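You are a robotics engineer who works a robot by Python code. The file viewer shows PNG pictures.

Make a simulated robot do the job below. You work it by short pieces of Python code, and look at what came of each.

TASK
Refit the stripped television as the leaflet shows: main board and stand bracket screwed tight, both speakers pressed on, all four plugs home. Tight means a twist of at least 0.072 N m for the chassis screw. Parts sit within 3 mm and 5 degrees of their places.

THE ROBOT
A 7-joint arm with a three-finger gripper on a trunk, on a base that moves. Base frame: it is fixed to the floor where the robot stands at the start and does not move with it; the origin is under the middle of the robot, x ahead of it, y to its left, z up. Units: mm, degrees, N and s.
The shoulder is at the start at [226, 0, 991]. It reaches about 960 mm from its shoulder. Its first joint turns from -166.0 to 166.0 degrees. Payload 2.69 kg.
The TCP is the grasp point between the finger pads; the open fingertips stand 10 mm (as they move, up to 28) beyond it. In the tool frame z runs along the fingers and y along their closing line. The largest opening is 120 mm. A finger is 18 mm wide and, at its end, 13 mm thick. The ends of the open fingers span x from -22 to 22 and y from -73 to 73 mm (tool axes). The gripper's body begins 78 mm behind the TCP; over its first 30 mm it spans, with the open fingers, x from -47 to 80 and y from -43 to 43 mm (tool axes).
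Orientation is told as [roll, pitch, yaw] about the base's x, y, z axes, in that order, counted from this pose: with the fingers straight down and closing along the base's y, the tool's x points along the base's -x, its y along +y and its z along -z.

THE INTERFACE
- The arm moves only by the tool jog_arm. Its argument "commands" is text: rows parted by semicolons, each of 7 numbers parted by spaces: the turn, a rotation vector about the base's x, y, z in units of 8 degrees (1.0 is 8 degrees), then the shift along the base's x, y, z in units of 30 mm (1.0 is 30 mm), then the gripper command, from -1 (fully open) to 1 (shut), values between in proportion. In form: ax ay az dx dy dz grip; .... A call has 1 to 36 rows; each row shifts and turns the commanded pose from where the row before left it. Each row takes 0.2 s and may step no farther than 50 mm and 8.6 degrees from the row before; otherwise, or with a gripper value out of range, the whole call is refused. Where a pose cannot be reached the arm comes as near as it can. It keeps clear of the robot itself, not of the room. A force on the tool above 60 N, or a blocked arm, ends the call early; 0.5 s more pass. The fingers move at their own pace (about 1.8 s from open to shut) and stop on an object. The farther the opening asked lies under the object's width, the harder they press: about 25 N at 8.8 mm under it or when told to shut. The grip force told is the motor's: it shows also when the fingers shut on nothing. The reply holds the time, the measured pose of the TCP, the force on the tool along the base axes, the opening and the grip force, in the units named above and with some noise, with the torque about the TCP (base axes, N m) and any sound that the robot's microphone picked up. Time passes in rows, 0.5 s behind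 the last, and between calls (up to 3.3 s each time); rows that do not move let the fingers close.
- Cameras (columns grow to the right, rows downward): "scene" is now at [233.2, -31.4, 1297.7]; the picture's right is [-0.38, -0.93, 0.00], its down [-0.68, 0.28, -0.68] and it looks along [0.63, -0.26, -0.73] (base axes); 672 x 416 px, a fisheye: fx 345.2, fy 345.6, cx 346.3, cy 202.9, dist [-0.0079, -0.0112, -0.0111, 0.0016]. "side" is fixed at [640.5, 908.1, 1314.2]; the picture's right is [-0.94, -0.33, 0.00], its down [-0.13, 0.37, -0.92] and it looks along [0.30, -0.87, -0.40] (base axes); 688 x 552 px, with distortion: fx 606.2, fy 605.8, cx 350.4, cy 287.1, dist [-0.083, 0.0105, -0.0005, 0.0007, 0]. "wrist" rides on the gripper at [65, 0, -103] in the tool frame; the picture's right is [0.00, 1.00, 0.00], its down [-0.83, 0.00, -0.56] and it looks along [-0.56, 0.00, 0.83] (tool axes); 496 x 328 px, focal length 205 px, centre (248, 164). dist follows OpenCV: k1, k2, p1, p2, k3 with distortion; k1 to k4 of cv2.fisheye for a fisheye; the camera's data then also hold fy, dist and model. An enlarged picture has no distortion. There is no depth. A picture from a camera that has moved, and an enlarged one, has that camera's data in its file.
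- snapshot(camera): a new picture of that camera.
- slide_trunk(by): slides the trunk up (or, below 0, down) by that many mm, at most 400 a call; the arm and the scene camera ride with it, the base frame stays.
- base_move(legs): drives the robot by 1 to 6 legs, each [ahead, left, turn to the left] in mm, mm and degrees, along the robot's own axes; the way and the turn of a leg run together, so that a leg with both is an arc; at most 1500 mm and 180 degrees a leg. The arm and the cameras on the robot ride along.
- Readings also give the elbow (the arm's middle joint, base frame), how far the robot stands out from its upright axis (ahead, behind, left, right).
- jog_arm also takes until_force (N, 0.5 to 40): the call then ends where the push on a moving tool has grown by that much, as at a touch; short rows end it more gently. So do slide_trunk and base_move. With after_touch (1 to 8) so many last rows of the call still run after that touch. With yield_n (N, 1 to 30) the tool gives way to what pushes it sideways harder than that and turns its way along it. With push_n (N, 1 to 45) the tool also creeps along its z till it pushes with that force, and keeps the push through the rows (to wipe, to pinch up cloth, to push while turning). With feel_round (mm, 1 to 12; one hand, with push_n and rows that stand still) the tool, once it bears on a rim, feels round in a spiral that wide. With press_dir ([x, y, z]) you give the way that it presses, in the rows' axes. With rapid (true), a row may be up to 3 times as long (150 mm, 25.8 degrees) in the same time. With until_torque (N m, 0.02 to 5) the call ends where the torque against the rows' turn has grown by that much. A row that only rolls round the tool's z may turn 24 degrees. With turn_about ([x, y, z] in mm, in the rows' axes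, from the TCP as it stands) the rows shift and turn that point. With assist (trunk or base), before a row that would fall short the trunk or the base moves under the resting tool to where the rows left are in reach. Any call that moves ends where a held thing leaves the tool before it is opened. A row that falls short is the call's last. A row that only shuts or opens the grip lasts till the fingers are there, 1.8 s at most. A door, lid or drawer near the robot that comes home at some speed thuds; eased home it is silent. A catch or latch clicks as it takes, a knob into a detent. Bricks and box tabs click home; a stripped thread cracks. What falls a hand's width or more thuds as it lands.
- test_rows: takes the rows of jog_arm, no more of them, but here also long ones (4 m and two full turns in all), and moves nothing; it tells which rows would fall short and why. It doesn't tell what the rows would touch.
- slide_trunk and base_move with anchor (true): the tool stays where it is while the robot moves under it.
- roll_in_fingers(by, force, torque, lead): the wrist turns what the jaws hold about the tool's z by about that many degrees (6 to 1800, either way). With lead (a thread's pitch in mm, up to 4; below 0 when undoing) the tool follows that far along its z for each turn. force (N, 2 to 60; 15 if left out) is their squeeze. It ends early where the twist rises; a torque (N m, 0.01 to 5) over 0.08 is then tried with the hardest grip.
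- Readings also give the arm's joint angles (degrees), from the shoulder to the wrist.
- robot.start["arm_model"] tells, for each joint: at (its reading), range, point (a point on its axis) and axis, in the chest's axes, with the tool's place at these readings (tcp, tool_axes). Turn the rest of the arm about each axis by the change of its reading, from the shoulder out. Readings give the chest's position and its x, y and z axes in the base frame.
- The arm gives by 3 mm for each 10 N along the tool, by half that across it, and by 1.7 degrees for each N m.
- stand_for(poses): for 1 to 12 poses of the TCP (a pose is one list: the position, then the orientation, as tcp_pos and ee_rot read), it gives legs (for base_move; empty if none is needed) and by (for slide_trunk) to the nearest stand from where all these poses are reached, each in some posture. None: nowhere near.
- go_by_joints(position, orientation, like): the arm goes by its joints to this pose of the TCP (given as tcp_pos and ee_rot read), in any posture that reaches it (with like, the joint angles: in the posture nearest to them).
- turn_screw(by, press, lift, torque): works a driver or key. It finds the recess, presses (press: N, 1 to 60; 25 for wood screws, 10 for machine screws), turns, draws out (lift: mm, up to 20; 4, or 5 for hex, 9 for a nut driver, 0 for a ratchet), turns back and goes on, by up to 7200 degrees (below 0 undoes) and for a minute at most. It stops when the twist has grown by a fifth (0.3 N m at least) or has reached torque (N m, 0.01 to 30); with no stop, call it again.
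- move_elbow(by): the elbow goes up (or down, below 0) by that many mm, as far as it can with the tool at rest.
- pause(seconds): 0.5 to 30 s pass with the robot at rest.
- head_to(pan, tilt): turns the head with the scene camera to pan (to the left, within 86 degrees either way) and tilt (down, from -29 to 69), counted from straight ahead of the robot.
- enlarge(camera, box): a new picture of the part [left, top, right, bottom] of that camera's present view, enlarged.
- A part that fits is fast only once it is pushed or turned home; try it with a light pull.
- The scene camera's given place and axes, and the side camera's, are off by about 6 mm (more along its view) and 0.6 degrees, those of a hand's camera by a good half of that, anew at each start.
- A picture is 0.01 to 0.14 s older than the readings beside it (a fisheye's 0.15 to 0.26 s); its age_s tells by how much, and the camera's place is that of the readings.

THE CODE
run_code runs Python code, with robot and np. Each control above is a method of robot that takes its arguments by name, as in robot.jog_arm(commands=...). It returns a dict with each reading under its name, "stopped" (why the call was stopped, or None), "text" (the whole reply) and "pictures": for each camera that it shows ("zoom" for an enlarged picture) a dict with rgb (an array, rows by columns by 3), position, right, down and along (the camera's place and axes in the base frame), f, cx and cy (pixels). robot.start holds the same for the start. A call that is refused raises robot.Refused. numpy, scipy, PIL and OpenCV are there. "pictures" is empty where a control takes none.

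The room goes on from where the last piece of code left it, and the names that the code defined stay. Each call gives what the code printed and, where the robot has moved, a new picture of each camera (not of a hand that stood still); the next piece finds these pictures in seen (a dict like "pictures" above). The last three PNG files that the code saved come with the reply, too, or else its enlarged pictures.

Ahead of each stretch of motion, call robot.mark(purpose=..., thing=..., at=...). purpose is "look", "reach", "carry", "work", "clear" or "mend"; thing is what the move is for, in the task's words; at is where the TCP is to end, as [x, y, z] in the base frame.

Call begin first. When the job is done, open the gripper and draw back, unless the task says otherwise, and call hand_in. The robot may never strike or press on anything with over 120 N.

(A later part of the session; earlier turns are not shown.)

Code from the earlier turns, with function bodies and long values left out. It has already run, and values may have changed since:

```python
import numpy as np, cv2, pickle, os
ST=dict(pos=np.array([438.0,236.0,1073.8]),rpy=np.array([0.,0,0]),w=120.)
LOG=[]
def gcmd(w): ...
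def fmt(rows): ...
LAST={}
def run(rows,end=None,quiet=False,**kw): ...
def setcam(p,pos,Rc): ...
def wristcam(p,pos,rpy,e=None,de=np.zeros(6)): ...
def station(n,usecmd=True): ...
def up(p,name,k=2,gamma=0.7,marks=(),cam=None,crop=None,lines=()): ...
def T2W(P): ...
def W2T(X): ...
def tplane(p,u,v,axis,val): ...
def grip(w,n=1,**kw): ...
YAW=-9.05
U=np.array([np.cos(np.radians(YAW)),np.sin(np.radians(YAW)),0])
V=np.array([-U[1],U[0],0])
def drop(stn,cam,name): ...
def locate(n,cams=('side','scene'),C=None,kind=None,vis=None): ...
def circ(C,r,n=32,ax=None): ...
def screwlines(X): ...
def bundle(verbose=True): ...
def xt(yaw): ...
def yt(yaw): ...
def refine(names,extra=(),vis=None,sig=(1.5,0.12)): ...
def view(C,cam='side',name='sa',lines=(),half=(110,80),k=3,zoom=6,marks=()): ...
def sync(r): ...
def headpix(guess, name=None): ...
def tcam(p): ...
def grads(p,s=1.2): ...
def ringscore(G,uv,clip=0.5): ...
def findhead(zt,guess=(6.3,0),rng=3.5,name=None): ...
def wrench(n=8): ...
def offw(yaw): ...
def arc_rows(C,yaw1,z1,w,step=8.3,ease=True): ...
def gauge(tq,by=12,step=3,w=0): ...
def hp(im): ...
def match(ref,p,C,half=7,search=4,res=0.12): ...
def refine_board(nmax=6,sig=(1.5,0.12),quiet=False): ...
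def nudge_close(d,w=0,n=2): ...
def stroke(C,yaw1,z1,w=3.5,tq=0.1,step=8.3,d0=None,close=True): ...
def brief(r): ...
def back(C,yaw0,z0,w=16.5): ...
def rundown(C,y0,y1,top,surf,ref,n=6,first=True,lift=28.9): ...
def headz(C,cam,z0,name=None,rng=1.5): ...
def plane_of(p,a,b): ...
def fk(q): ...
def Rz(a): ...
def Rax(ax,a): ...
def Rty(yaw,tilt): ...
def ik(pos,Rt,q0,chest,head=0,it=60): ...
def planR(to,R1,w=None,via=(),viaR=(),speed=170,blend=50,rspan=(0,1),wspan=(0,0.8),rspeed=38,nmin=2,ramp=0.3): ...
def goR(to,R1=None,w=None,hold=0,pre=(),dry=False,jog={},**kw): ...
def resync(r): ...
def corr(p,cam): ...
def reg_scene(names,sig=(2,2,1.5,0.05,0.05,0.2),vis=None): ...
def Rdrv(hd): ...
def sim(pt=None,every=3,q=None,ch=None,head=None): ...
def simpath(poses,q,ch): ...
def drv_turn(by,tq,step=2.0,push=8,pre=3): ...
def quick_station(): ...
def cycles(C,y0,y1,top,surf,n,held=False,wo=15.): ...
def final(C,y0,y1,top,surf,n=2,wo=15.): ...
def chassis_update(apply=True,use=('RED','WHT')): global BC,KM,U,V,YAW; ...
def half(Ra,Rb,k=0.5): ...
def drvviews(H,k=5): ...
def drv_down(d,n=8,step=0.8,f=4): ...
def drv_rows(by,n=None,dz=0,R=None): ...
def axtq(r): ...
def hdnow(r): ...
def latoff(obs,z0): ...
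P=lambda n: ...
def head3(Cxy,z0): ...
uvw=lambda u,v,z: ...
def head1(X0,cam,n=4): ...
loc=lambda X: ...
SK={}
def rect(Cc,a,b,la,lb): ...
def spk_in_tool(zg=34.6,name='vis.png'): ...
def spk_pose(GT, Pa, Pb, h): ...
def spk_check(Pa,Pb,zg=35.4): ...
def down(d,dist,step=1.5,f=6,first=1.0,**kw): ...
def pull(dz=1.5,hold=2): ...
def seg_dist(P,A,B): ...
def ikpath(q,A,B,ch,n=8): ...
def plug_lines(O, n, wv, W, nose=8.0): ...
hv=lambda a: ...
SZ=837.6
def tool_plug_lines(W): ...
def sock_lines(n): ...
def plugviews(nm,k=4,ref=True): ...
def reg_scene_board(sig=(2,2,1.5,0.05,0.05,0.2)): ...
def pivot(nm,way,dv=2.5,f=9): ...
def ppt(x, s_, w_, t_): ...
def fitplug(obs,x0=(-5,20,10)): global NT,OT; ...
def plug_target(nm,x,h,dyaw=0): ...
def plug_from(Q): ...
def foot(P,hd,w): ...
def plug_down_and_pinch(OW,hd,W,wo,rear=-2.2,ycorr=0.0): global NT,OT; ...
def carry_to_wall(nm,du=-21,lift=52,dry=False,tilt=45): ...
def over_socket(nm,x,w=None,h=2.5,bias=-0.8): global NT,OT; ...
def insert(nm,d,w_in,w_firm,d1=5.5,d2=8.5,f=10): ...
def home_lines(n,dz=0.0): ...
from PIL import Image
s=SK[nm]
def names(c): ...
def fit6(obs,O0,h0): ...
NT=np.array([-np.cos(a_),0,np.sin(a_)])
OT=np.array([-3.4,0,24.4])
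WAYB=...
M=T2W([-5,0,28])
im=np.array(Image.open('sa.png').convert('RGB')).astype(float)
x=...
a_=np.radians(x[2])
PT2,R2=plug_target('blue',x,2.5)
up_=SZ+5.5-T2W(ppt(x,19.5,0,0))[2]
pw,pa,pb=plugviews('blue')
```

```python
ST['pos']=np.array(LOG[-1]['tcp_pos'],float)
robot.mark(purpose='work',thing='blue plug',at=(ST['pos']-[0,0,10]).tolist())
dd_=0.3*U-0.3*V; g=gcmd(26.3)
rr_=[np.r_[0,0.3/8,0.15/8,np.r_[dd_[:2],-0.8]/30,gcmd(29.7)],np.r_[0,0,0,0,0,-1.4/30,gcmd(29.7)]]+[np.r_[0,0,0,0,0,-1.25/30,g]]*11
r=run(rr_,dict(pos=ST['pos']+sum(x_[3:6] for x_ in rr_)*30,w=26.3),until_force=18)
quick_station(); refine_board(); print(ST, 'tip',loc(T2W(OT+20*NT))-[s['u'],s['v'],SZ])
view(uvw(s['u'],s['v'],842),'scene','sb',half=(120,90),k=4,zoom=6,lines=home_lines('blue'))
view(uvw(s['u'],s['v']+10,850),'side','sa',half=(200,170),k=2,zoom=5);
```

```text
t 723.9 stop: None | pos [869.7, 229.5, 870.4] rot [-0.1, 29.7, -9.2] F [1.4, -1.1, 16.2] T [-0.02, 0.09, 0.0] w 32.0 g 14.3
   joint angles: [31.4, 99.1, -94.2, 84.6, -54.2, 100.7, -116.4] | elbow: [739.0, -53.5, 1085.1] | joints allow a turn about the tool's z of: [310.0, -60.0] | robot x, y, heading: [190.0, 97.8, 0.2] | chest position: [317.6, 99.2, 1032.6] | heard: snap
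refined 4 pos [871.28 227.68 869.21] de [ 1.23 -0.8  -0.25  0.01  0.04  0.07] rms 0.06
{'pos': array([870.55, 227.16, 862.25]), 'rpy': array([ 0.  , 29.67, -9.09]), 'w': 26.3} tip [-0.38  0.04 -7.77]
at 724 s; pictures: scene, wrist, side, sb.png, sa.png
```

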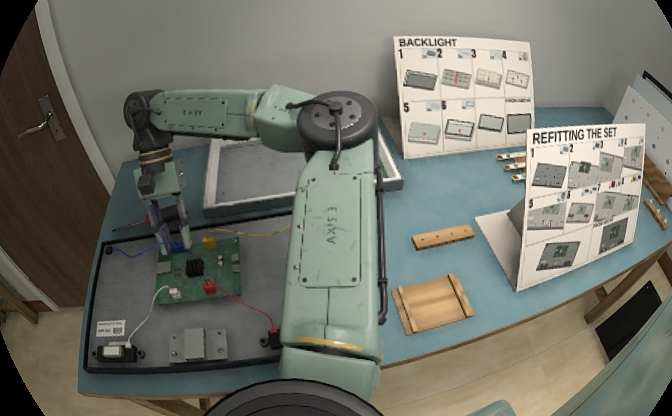

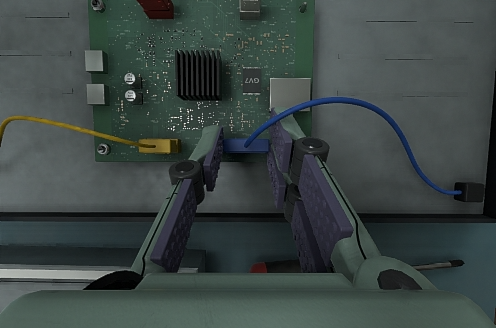

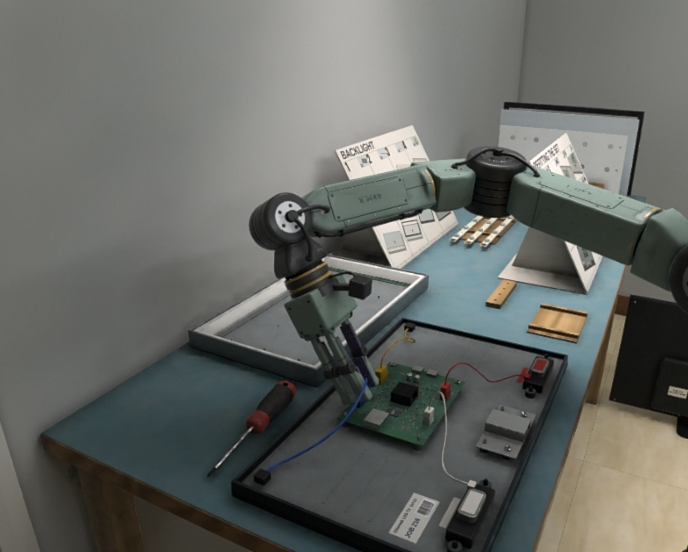

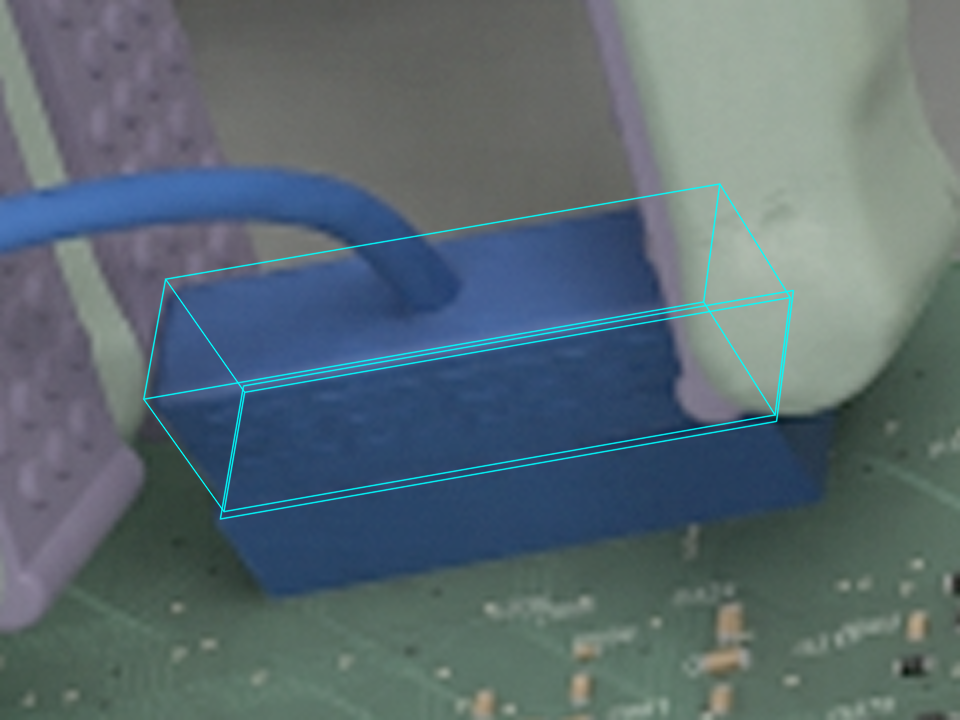

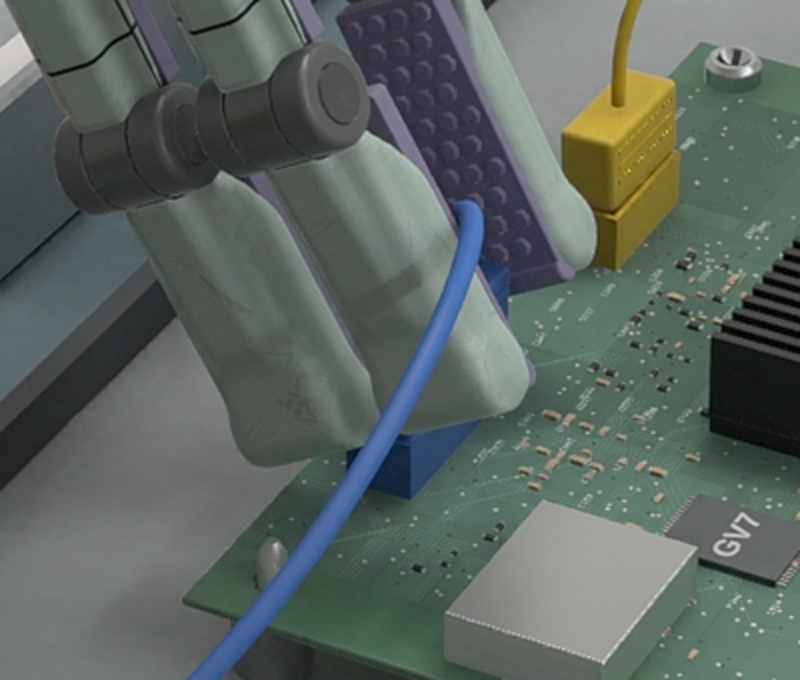

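```python
r=run([np.r_[0,0,0,0,0,3.2/30,g]]*2+[np.r_[0,0,0,0,0,1.25/30,g]]*2+[np.r_[np.zeros(6),g]]*2,dict(pos=ST['pos']+[0,0,8.9]))
quick_station(); refine_board()
view(uvw(s['u'],s['v'],842),'scene','sb',half=(120,90),k=4,zoom=6,lines=home_lines('blue'))
print('rear corner',loc(T2W([22,20,28])),'front corner',loc(T2W([-22,20,28])))
out_=[a*U+[0,0,b] for a,b in [(4,1.5),(8,2.5),(10,2.5),(10,2),(8,1.5),(4,1)]]
print(robot.test_rows(commands=fmt([np.r_[0,0,0,o_/30,gcmd(39)] for o_ in out_]))['text'])
view(uvw(100,40,828),'side','sa',half=(250,200),k=2,zoom=4,lines=[[uvw(98,v_,815.3) for v_ in (0,80)],[uvw(98,v_,832) for v_ in (0,80)]]);
```

```text
t 725.2 stop: None | pos [869.7, 229.7, 870.7] rot [-0.5, 29.7, -9.3] F [-0.5, -2.7, -4.8] T [-0.11, -0.02, 0.01] w 32.0 g 14.1
   mean force: [-1.3, -2.03, -5.19] | joint angles: [31.3, 99.2, -94.1, 84.7, -54.2, 100.8, -116.2] | elbow: [740.0, -55.1, 1088.3] | joints allow a turn about the tool's z of: [300.0, -60.0] | robot x, y, heading: [189.9, 97.8, 0.2] | chest position: [319.0, 99.4, 1033.5]
refined 4 pos [871.34 227.95 869.38] de [ 0.9  -0.79 -0.49  0.01  0.02  0.04] rms 0.04
rear corner [ 25.59  54.27 855.88] front corner [ 63.79  54.27 834.05]
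every row is in reach
at 725 s; pictures: scene, wrist, side, sb.png, sa.png
```

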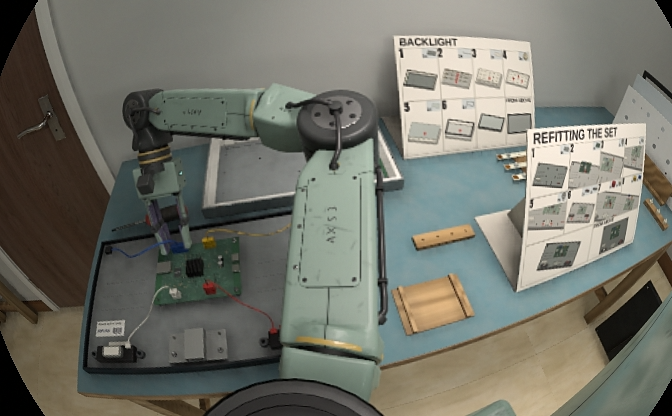

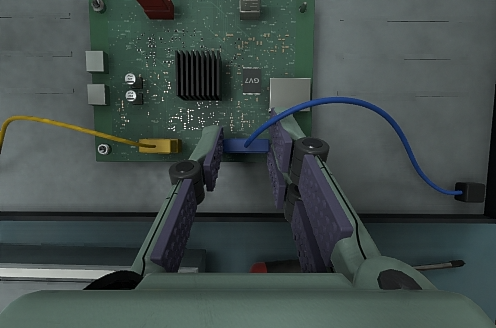

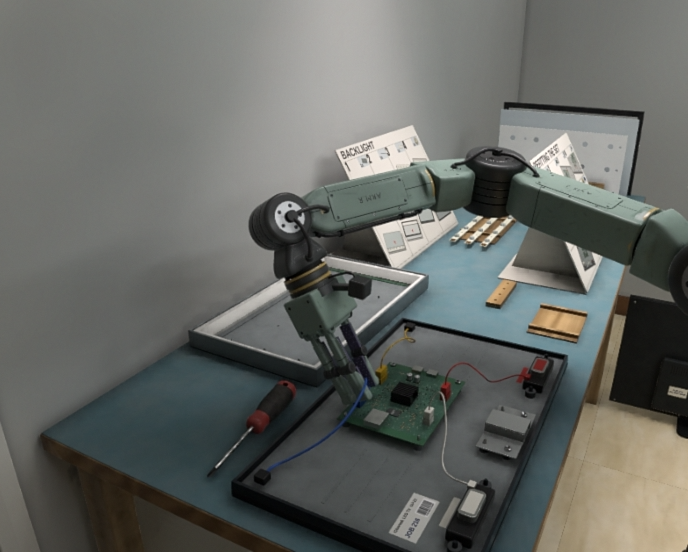

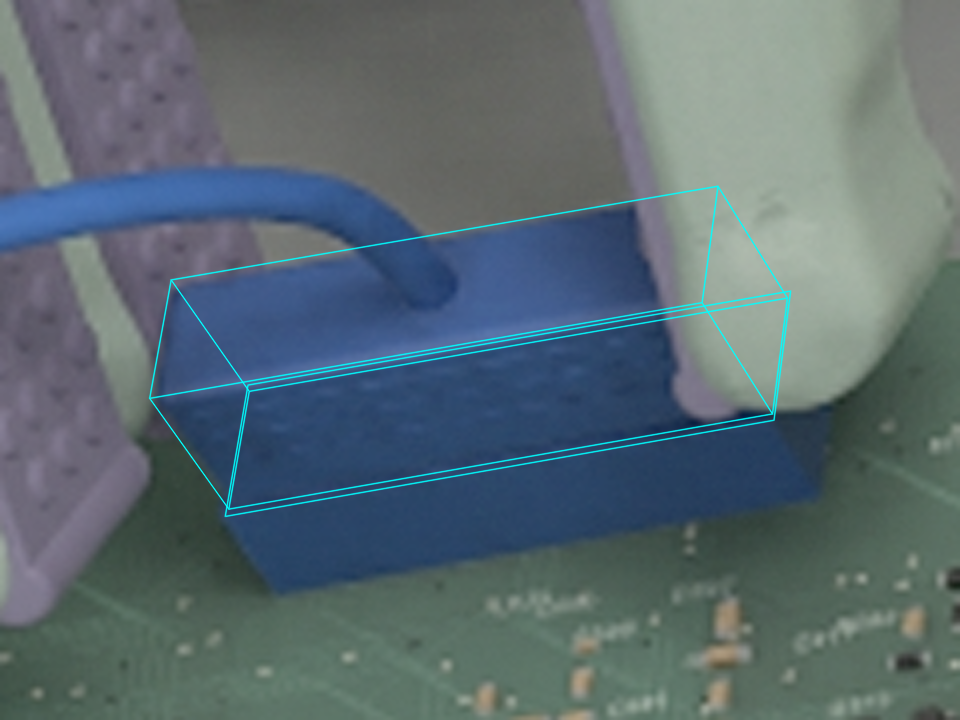

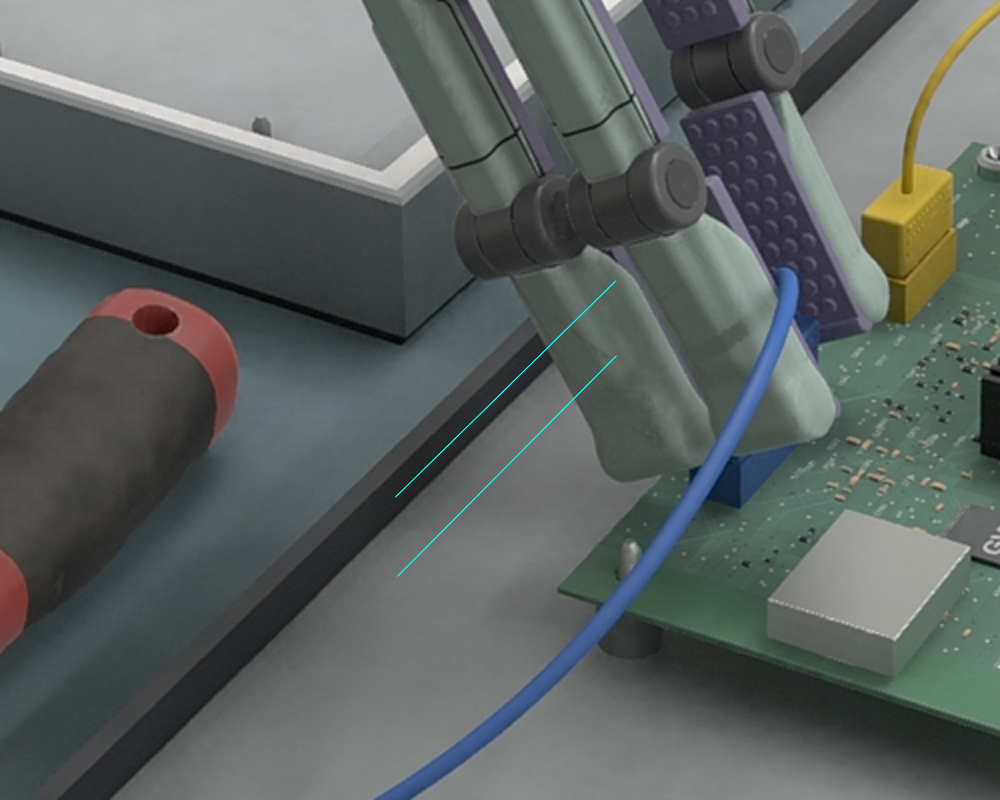

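```python
Pn=T2W([0,0,0])
robot.mark(purpose='clear',thing='blue plug',at=(Pn+sum(out_)).tolist())
r=run([np.r_[0,0,0,(-0.3*U-0.5*V+[0,0,-1.8])/30,g],np.r_[np.zeros(6),gcmd(39)]],dict(pos=Pn,w=39))
assert r['gripper_width']>36 and 'pop' not in r['text']
quick_station(); refine_board(); ey=W2T(uvw(s['u'],s['v'],844))[1]; print('plug y in tool',ey)
rr_=[np.r_[0,0,0,(o_+(ey*V if i==0 else 0))/30,gcmd(39)] for i,o_ in enumerate(out_)]
r=run(rr_,dict(pos=Pn+sum(out_)),until_force=3.5)
view(uvw(s['u']+15,s['v']+15,852),'side','sa',half=(250,200),k=2,zoom=5)
view(uvw(s['u']+10,s['v']+15,852),'scene','sb',half=(250,180),k=2,zoom=6);
```

```text
t 725.9 stop: None | pos [870.1, 229.1, 869.8] rot [-0.3, 29.6, -9.2] F [-0.4, -0.3, 0.0] T [-0.01, 0.01, 0.0] w 39.1 g 0.0
   joint angles: [31.3, 99.2, -94.1, 84.7, -54.2, 100.8, -116.2] | elbow: [740.0, -55.1, 1088.3] | joints allow a turn about the tool's z of: [300.0, -60.0] | robot x, y, heading: [190.0, 97.9, 0.3] | chest position: [318.8, 99.7, 1033.7]
refined 4 pos [871.33 228.42 869.87] de [ 0.71 -0.3   0.26  0.    0.03  0.02] rms 0.04
plug y in tool -0.6801485888380812
t 728.1 stop: None | pos [912.3, 220.8, 881.6] rot [-0.4, 29.7, -9.3] F [-0.2, 1.1, 0.7] T [0.02, 0.01, 0.0] w 39.1 g 0.0
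   joint angles: [26.9, 99.8, -95.2, 73.1, -54.5, 105.0, -122.4] | elbow: [750.5, -28.5, 1093.3] | joints allow a turn about the tool's z of: [310.0, -50.0] | robot x, y, heading: [190.0, 97.8, 0.3] | chest position: [318.9, 99.6, 1033.5]
at 728 s; pictures: scene, wrist, side, sa.png, sb.png
```

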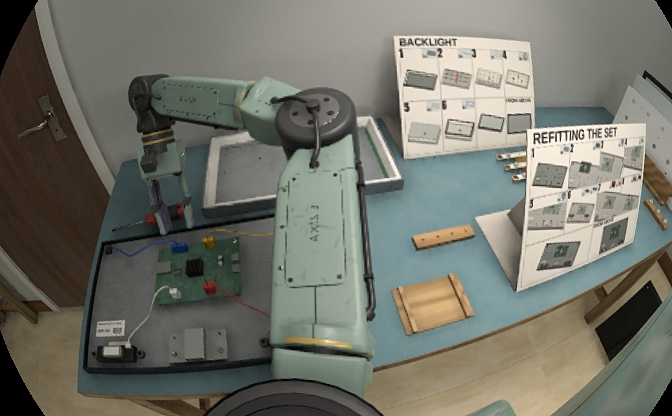

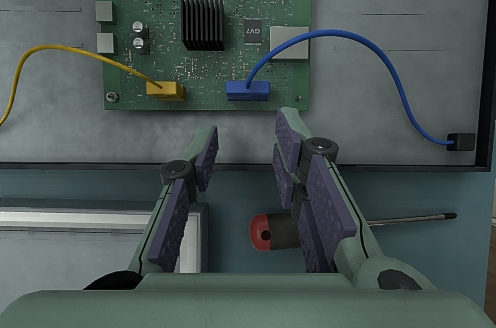

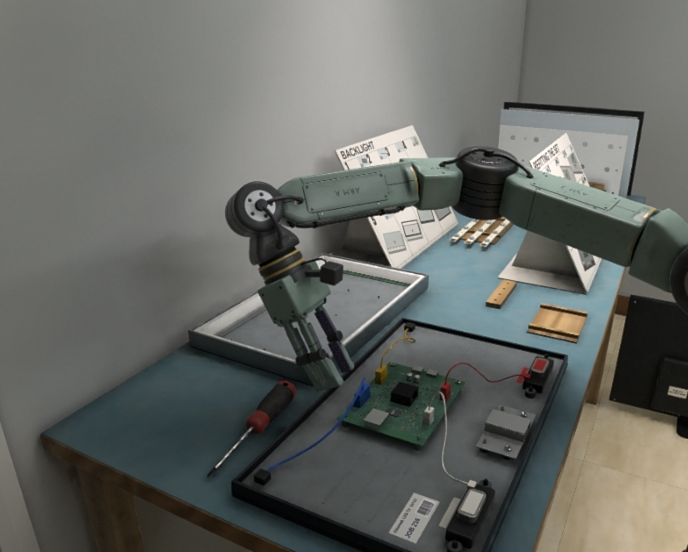

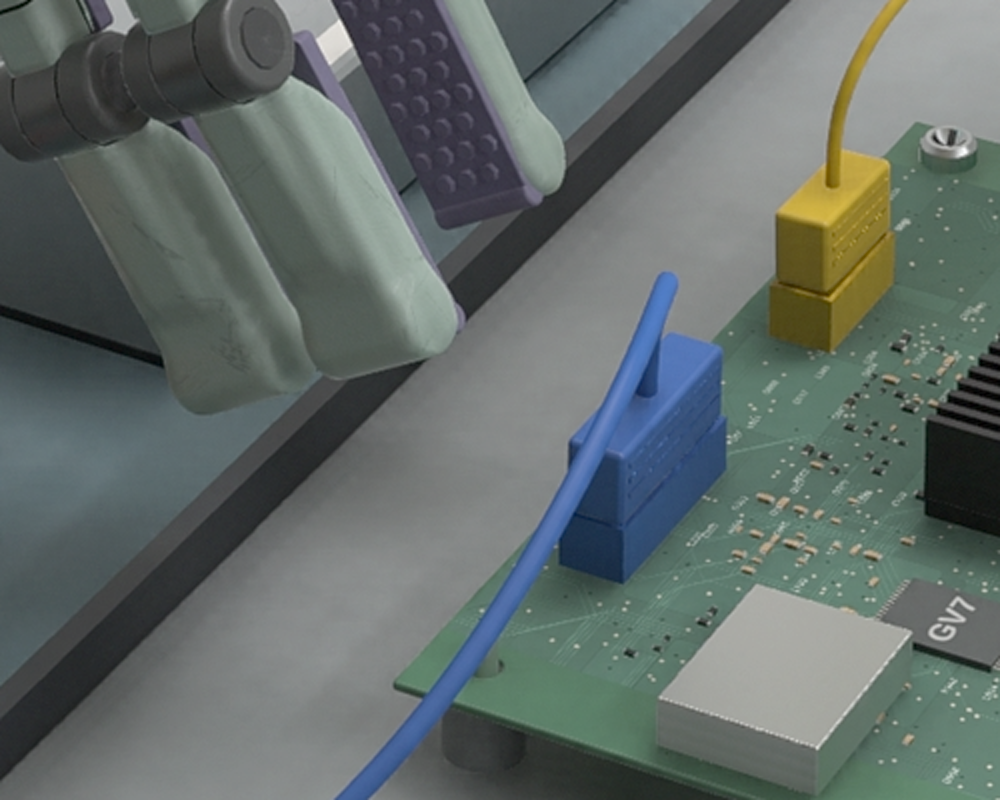

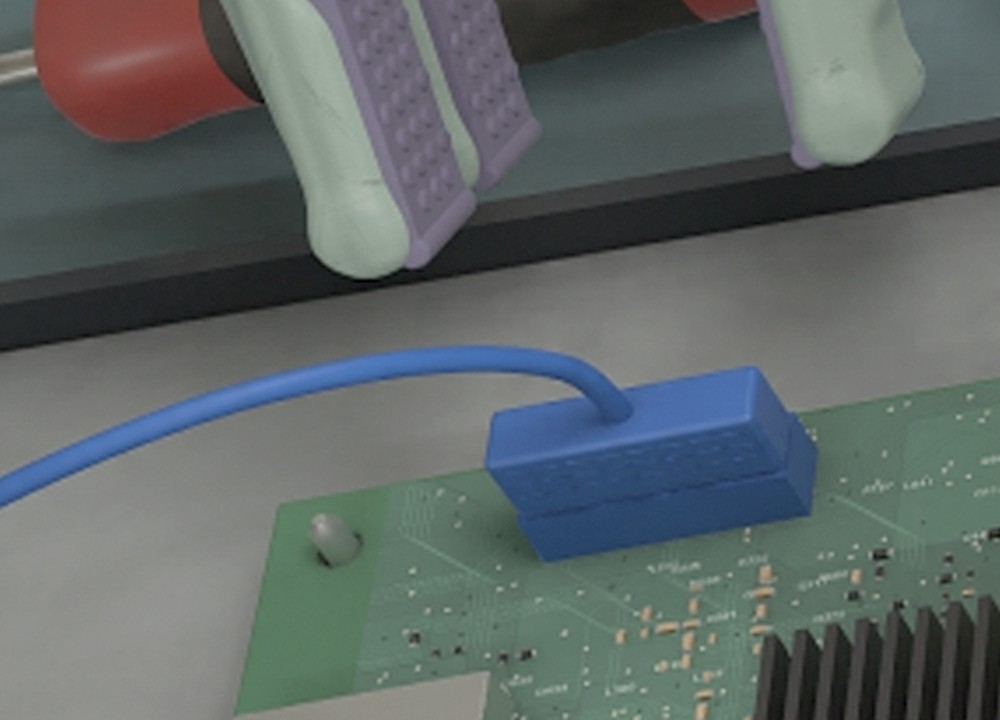

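```python
ST['pos']=np.array(LOG[-1]['tcp_pos'],float); ST['rpy']=np.array(LOG[-1]['ee_rot'],float); ST['w']=39
PE=np.array([865,226,1025.])
kw=dict(via=[ST['pos']+[0,0,90]],blend=25,rspan=(.25,1),wspan=(.45,.95),speed=100)
goR(PE,Rty(YAW,12),118,dry=True,**kw); Xq,Rq=LAST['traj']
lo=np.array([loc(x_+R_@[22,20,28]) for x_,R_ in zip(Xq,Rq)]); print(lo.round(0))
assert all((p_[0]>65) or (p_[2]>925) for p_ in lo)
robot.mark(purpose='clear',thing='television',at=PE.tolist())
r=goR(PE,Rty(YAW,12),118,hold=2,**kw)
chassis_update(apply=False,use=())
view(uvw(0,0,838),'side','sa',half=(330,240),k=2,zoom=5,lines=sum([home_lines(n_) for n_ in SK],[]))
view(uvw(-130,0,825),'side','sw',half=(344,276),k=2,zoom=2.4)
view(uvw(-50,0,830),'scene','sb',half=(336,208),k=2,zoom=2.2);
```

```text
11 every row is in reach
[[  67.   54.  868.]
 [  67.   54.  871.]
 [  67.   54.  881.]
 [  67.   54.  898.]
 [  68.   54.  917.]
 [  68.   54.  935.]
 [  65.   54.  953.]
 [  56.   53.  968.]
 [  44.   52.  982.]
 [  33.   52.  993.]
 [  27.   52. 1000.]
 [  25.   52. 1002.]]
t 730.8 stop: None | pos [864.7, 225.4, 1025.4] rot [0.3, 12.0, -9.1] F [0.2, 0.1, 0.6] T [0.01, 0.02, 0.01] w 117.6 g 0.1
   mean force: [-0.25, -0.36, 0.54] | joint angles: [37.2, 116.2, -81.8, 91.0, -52.3, 101.3, -111.7] | elbow: [696.0, -65.1, 1196.0] | joints allow a turn about the tool's z of: [290.0, -70.0] | robot x, y, heading: [190.0, 97.8, 0.3] | chest position: [318.0, 99.7, 1032.4]
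n 14 turn -0.019 shift at K1 [0.06 0.02 0.  ] at board [ 0.07 -0.03  0.  ] res 0.03
at 731 s; pictures: scene, wrist, side, sa.png, sw.png, sb.png
```

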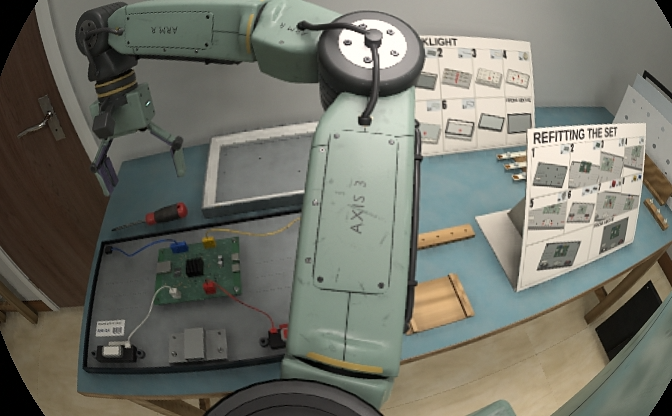

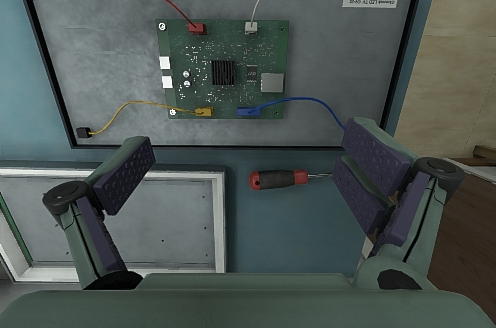

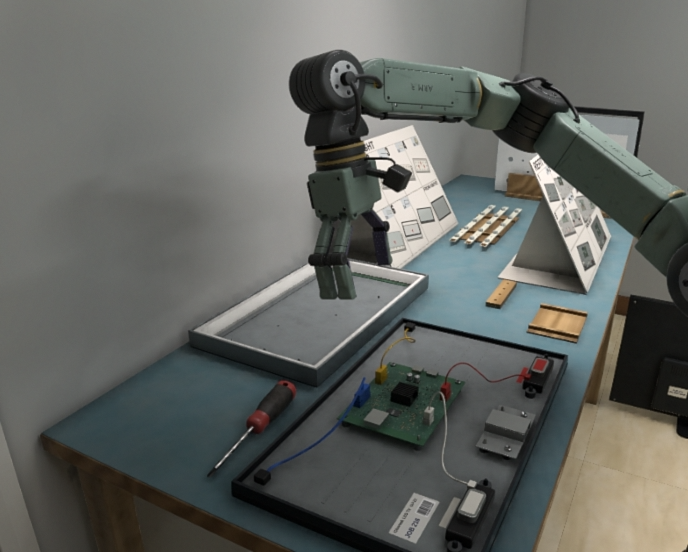

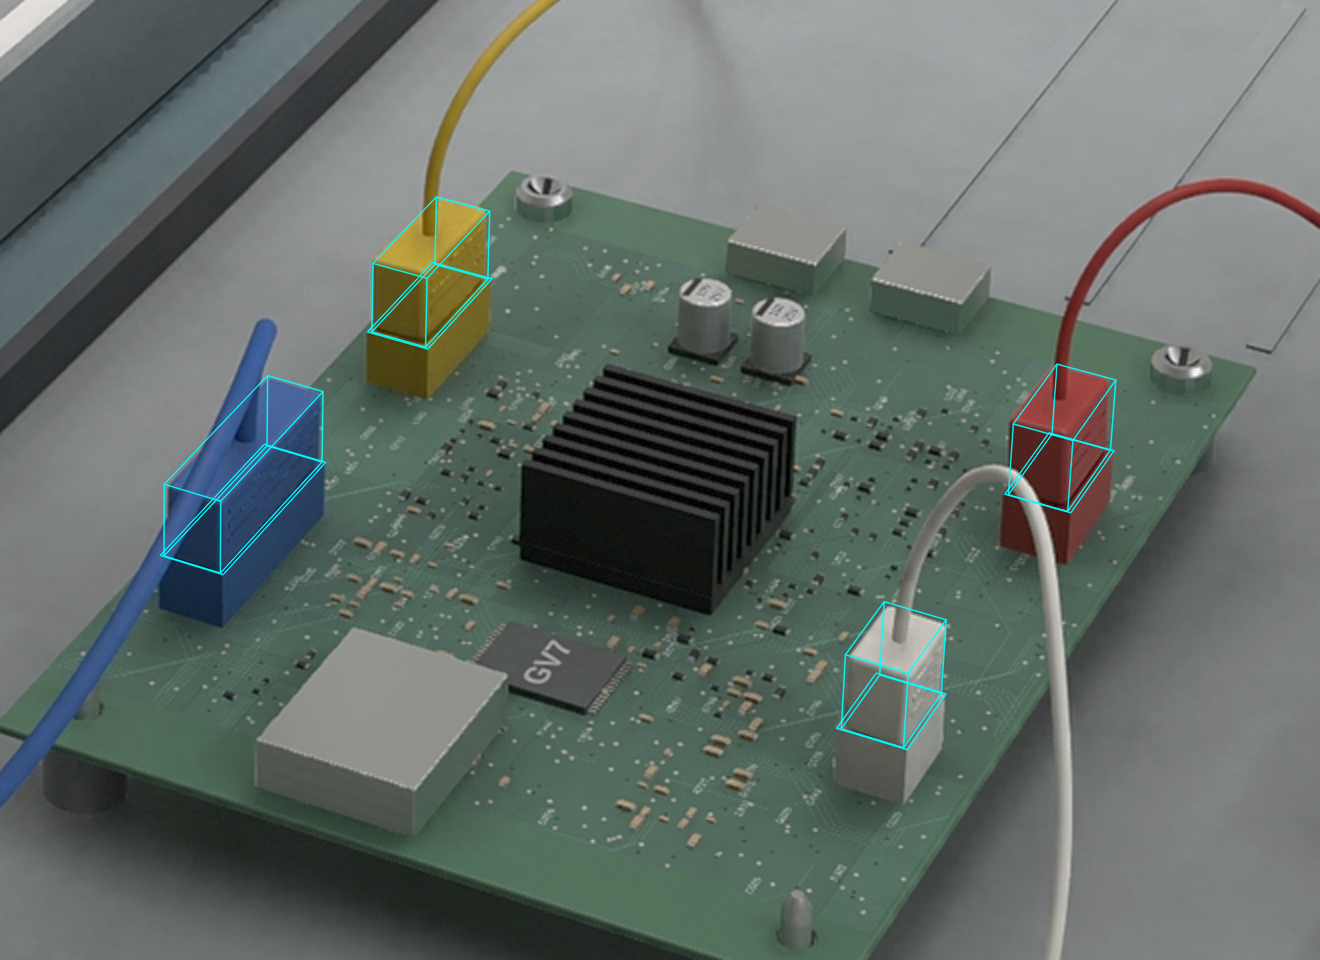

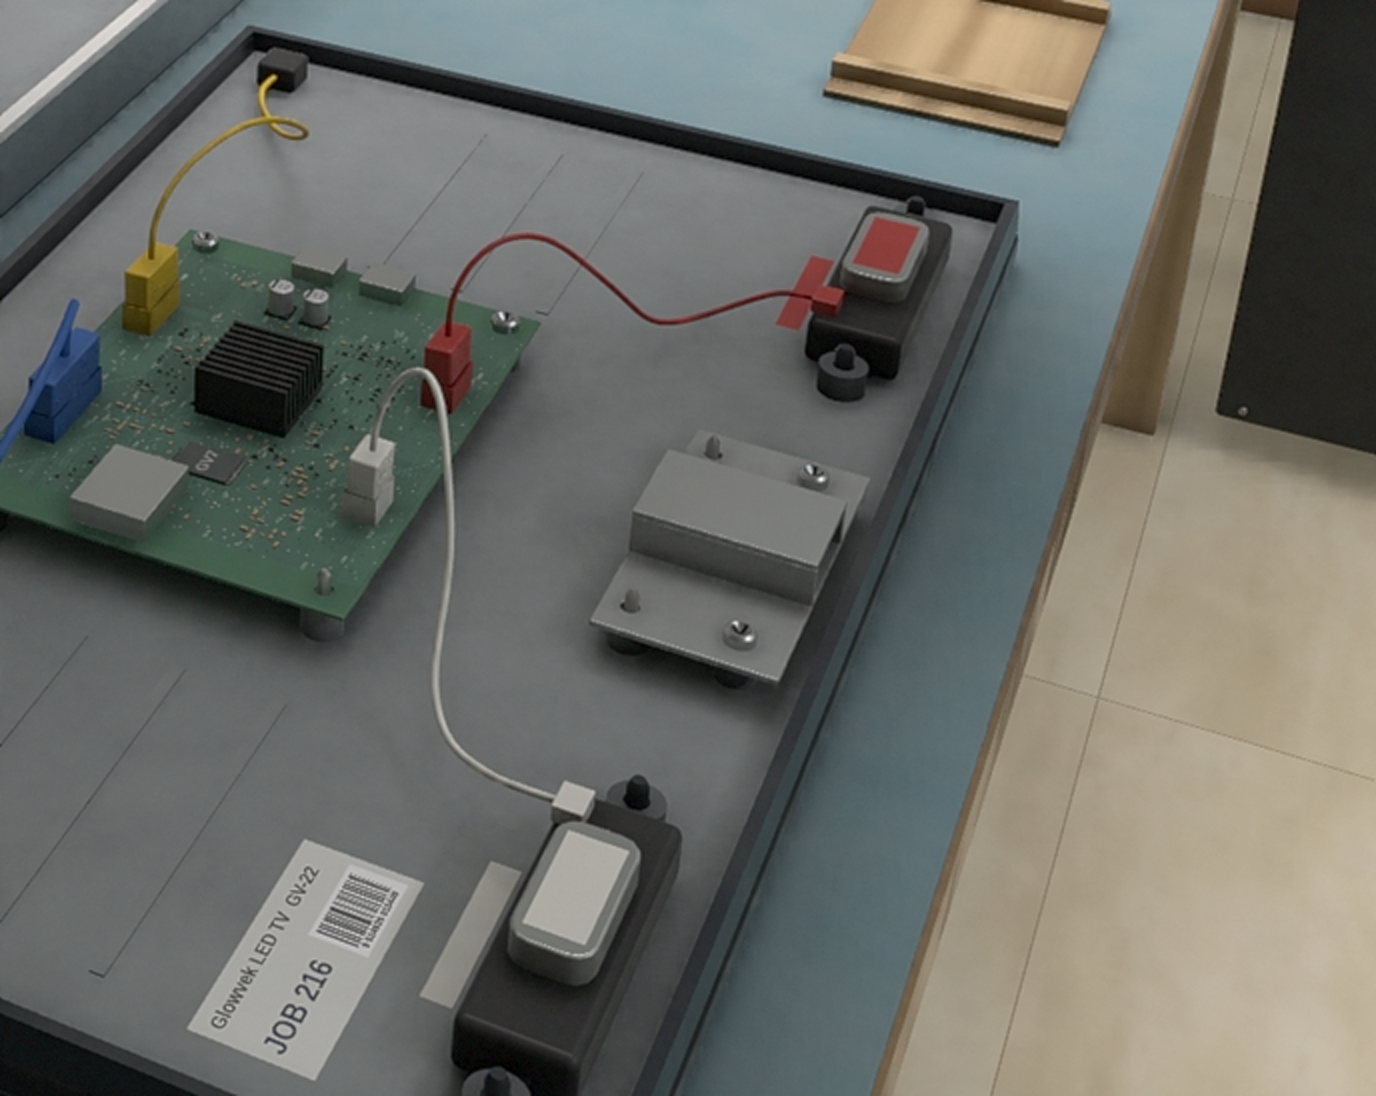

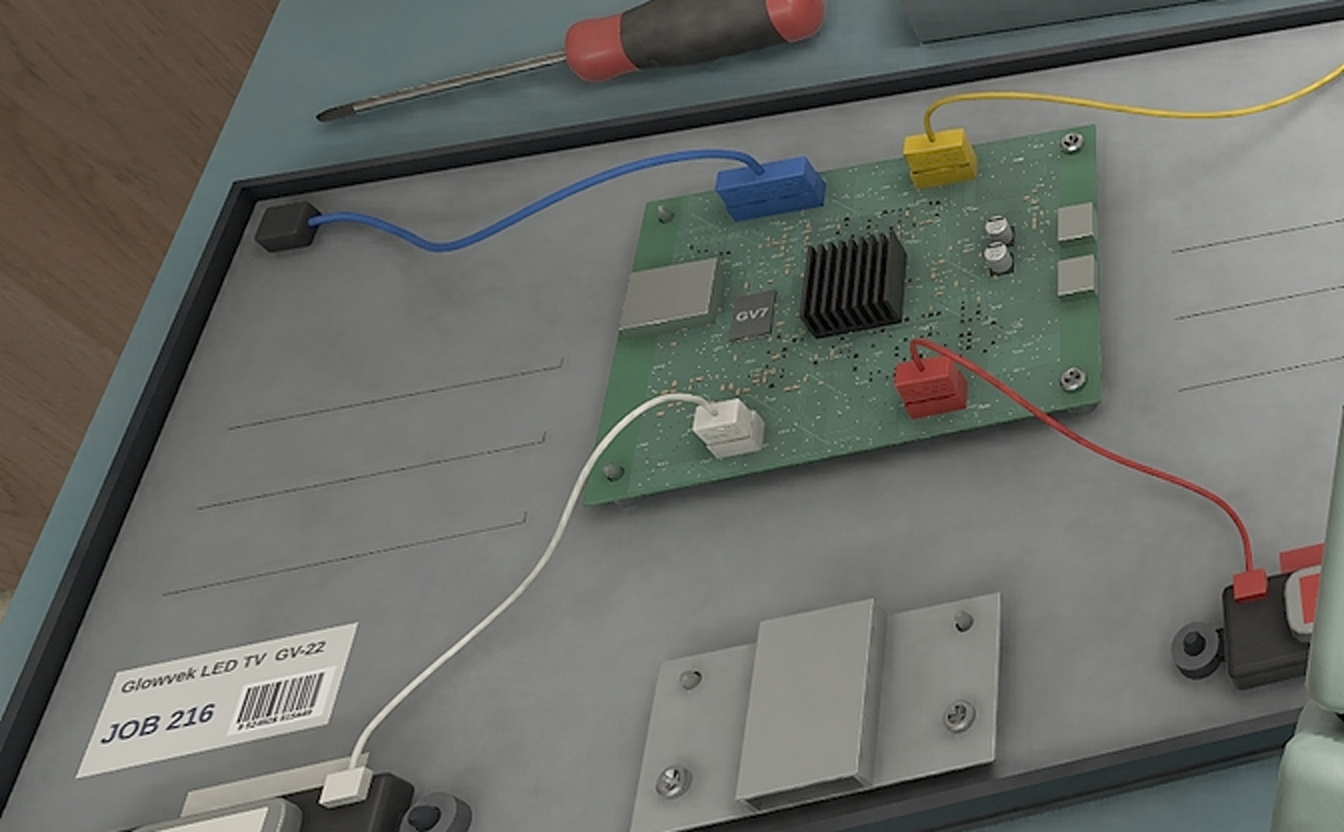

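```python
for l_ in LOG:
    h_=[t_ for t_ in l_['text'].split('\n') if 'heard' in t_]
    if h_: print(l_.get('time'),l_['tcp_pos'],h_)
print('max force read',max(np.linalg.norm(l_['wrist_force']) for l_ in LOG if 'wrist_force' in l_))
z_=robot.enlarge(camera='scene',box=[500,115,660,295])['pictures']['zoom']['rgb']
Image.fromarray(z_).resize((z_.shape[1]*2,z_.shape[0]*2),Image.LANCZOS).save('sa.png')
Image.fromarray(np.hstack([robot.start['pictures']['side']['rgb'],robot.snapshot(camera='side')['pictures']['side']['rgb']])).save('sb.png')
```

```text
571.9 [631.1, 64.7, 860.2] ['heard: snap']
623.0 [682.9, 392.0, 860.9] ['heard: snap']
641.4 [766.1, 246.3, 871.3] ['heard: snap']
656.9 [759.5, 180.3, 869.5] ['heard: snap']
676.6 [859.1, 166.4, 871.6] ['heard: snap']
696.1 [869.4, 228.4, 868.3] ['heard: snap']
701.4 [841.1, 228.0, 1018.2] ['heard: pop']
723.9 [869.7, 229.5, 870.4] ['heard: snap']
max force read 16.297545827516483
at 731 s; pictures: sa.png, sb.png
```

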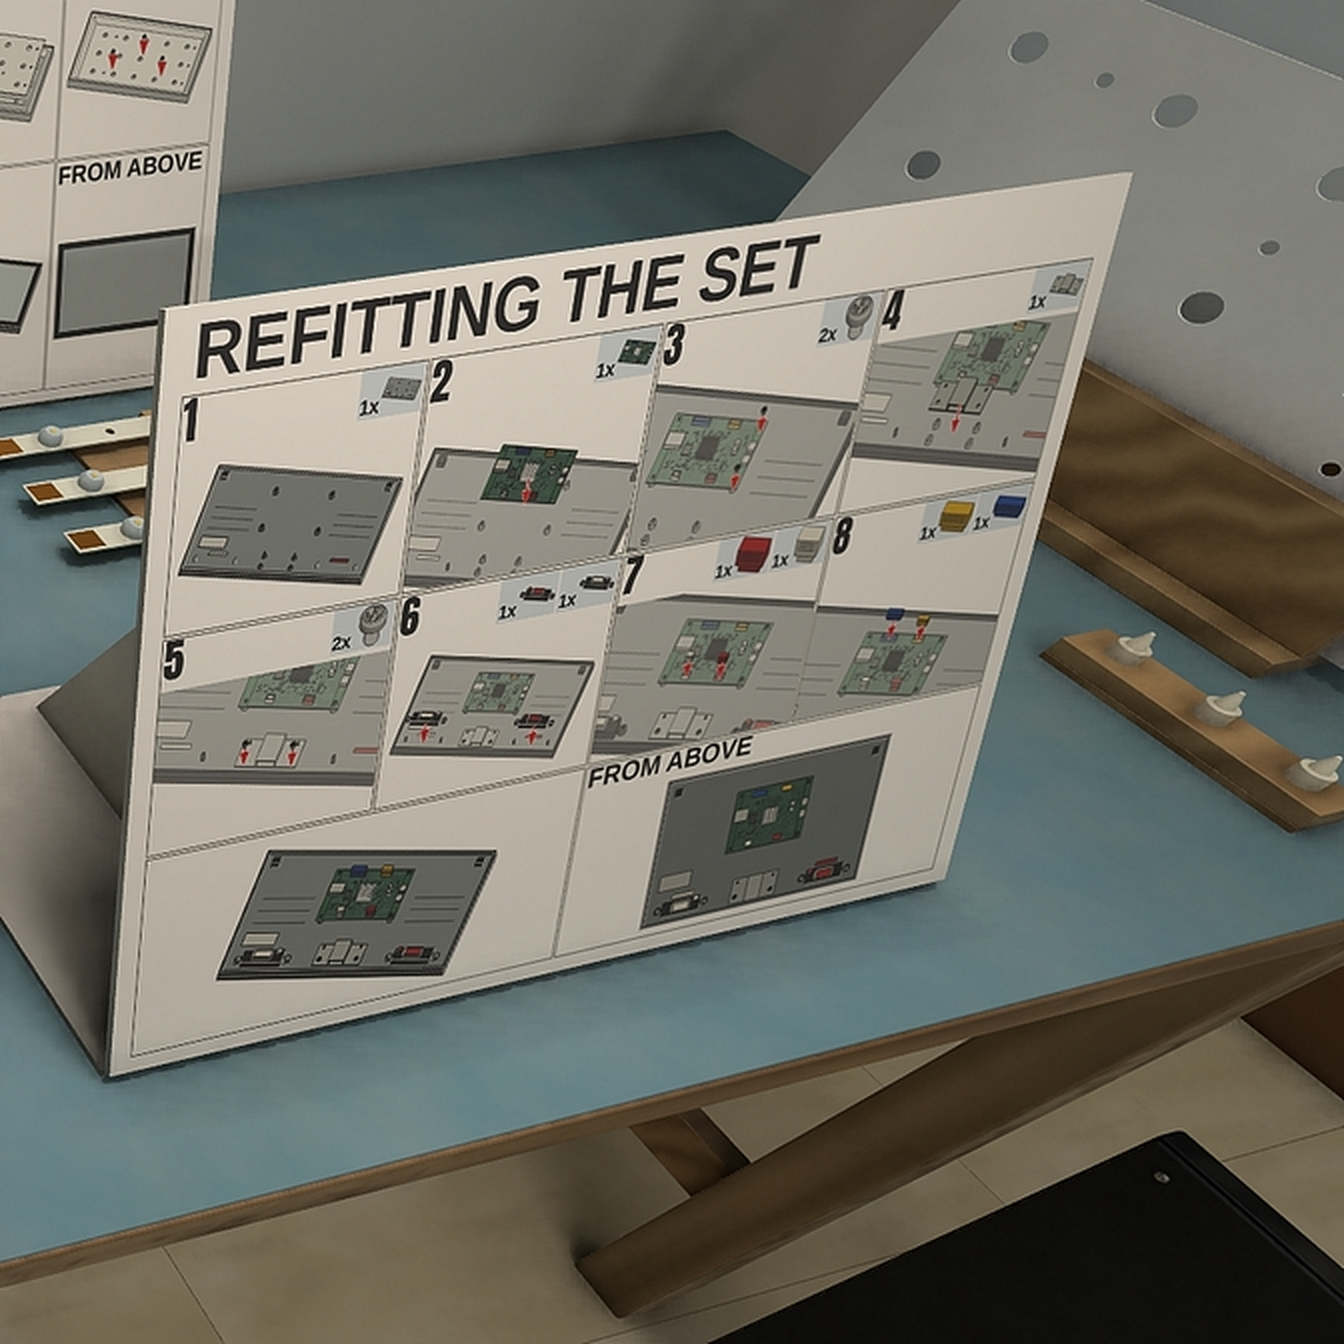

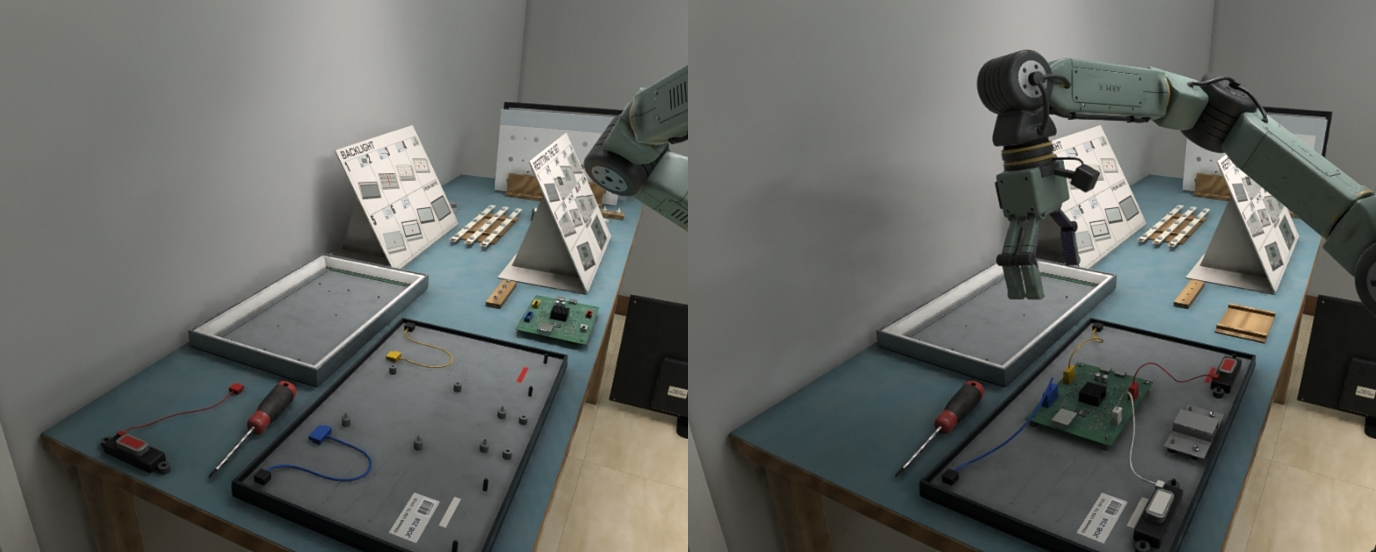

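Request:
hand_in()

```text
Handed in.
```

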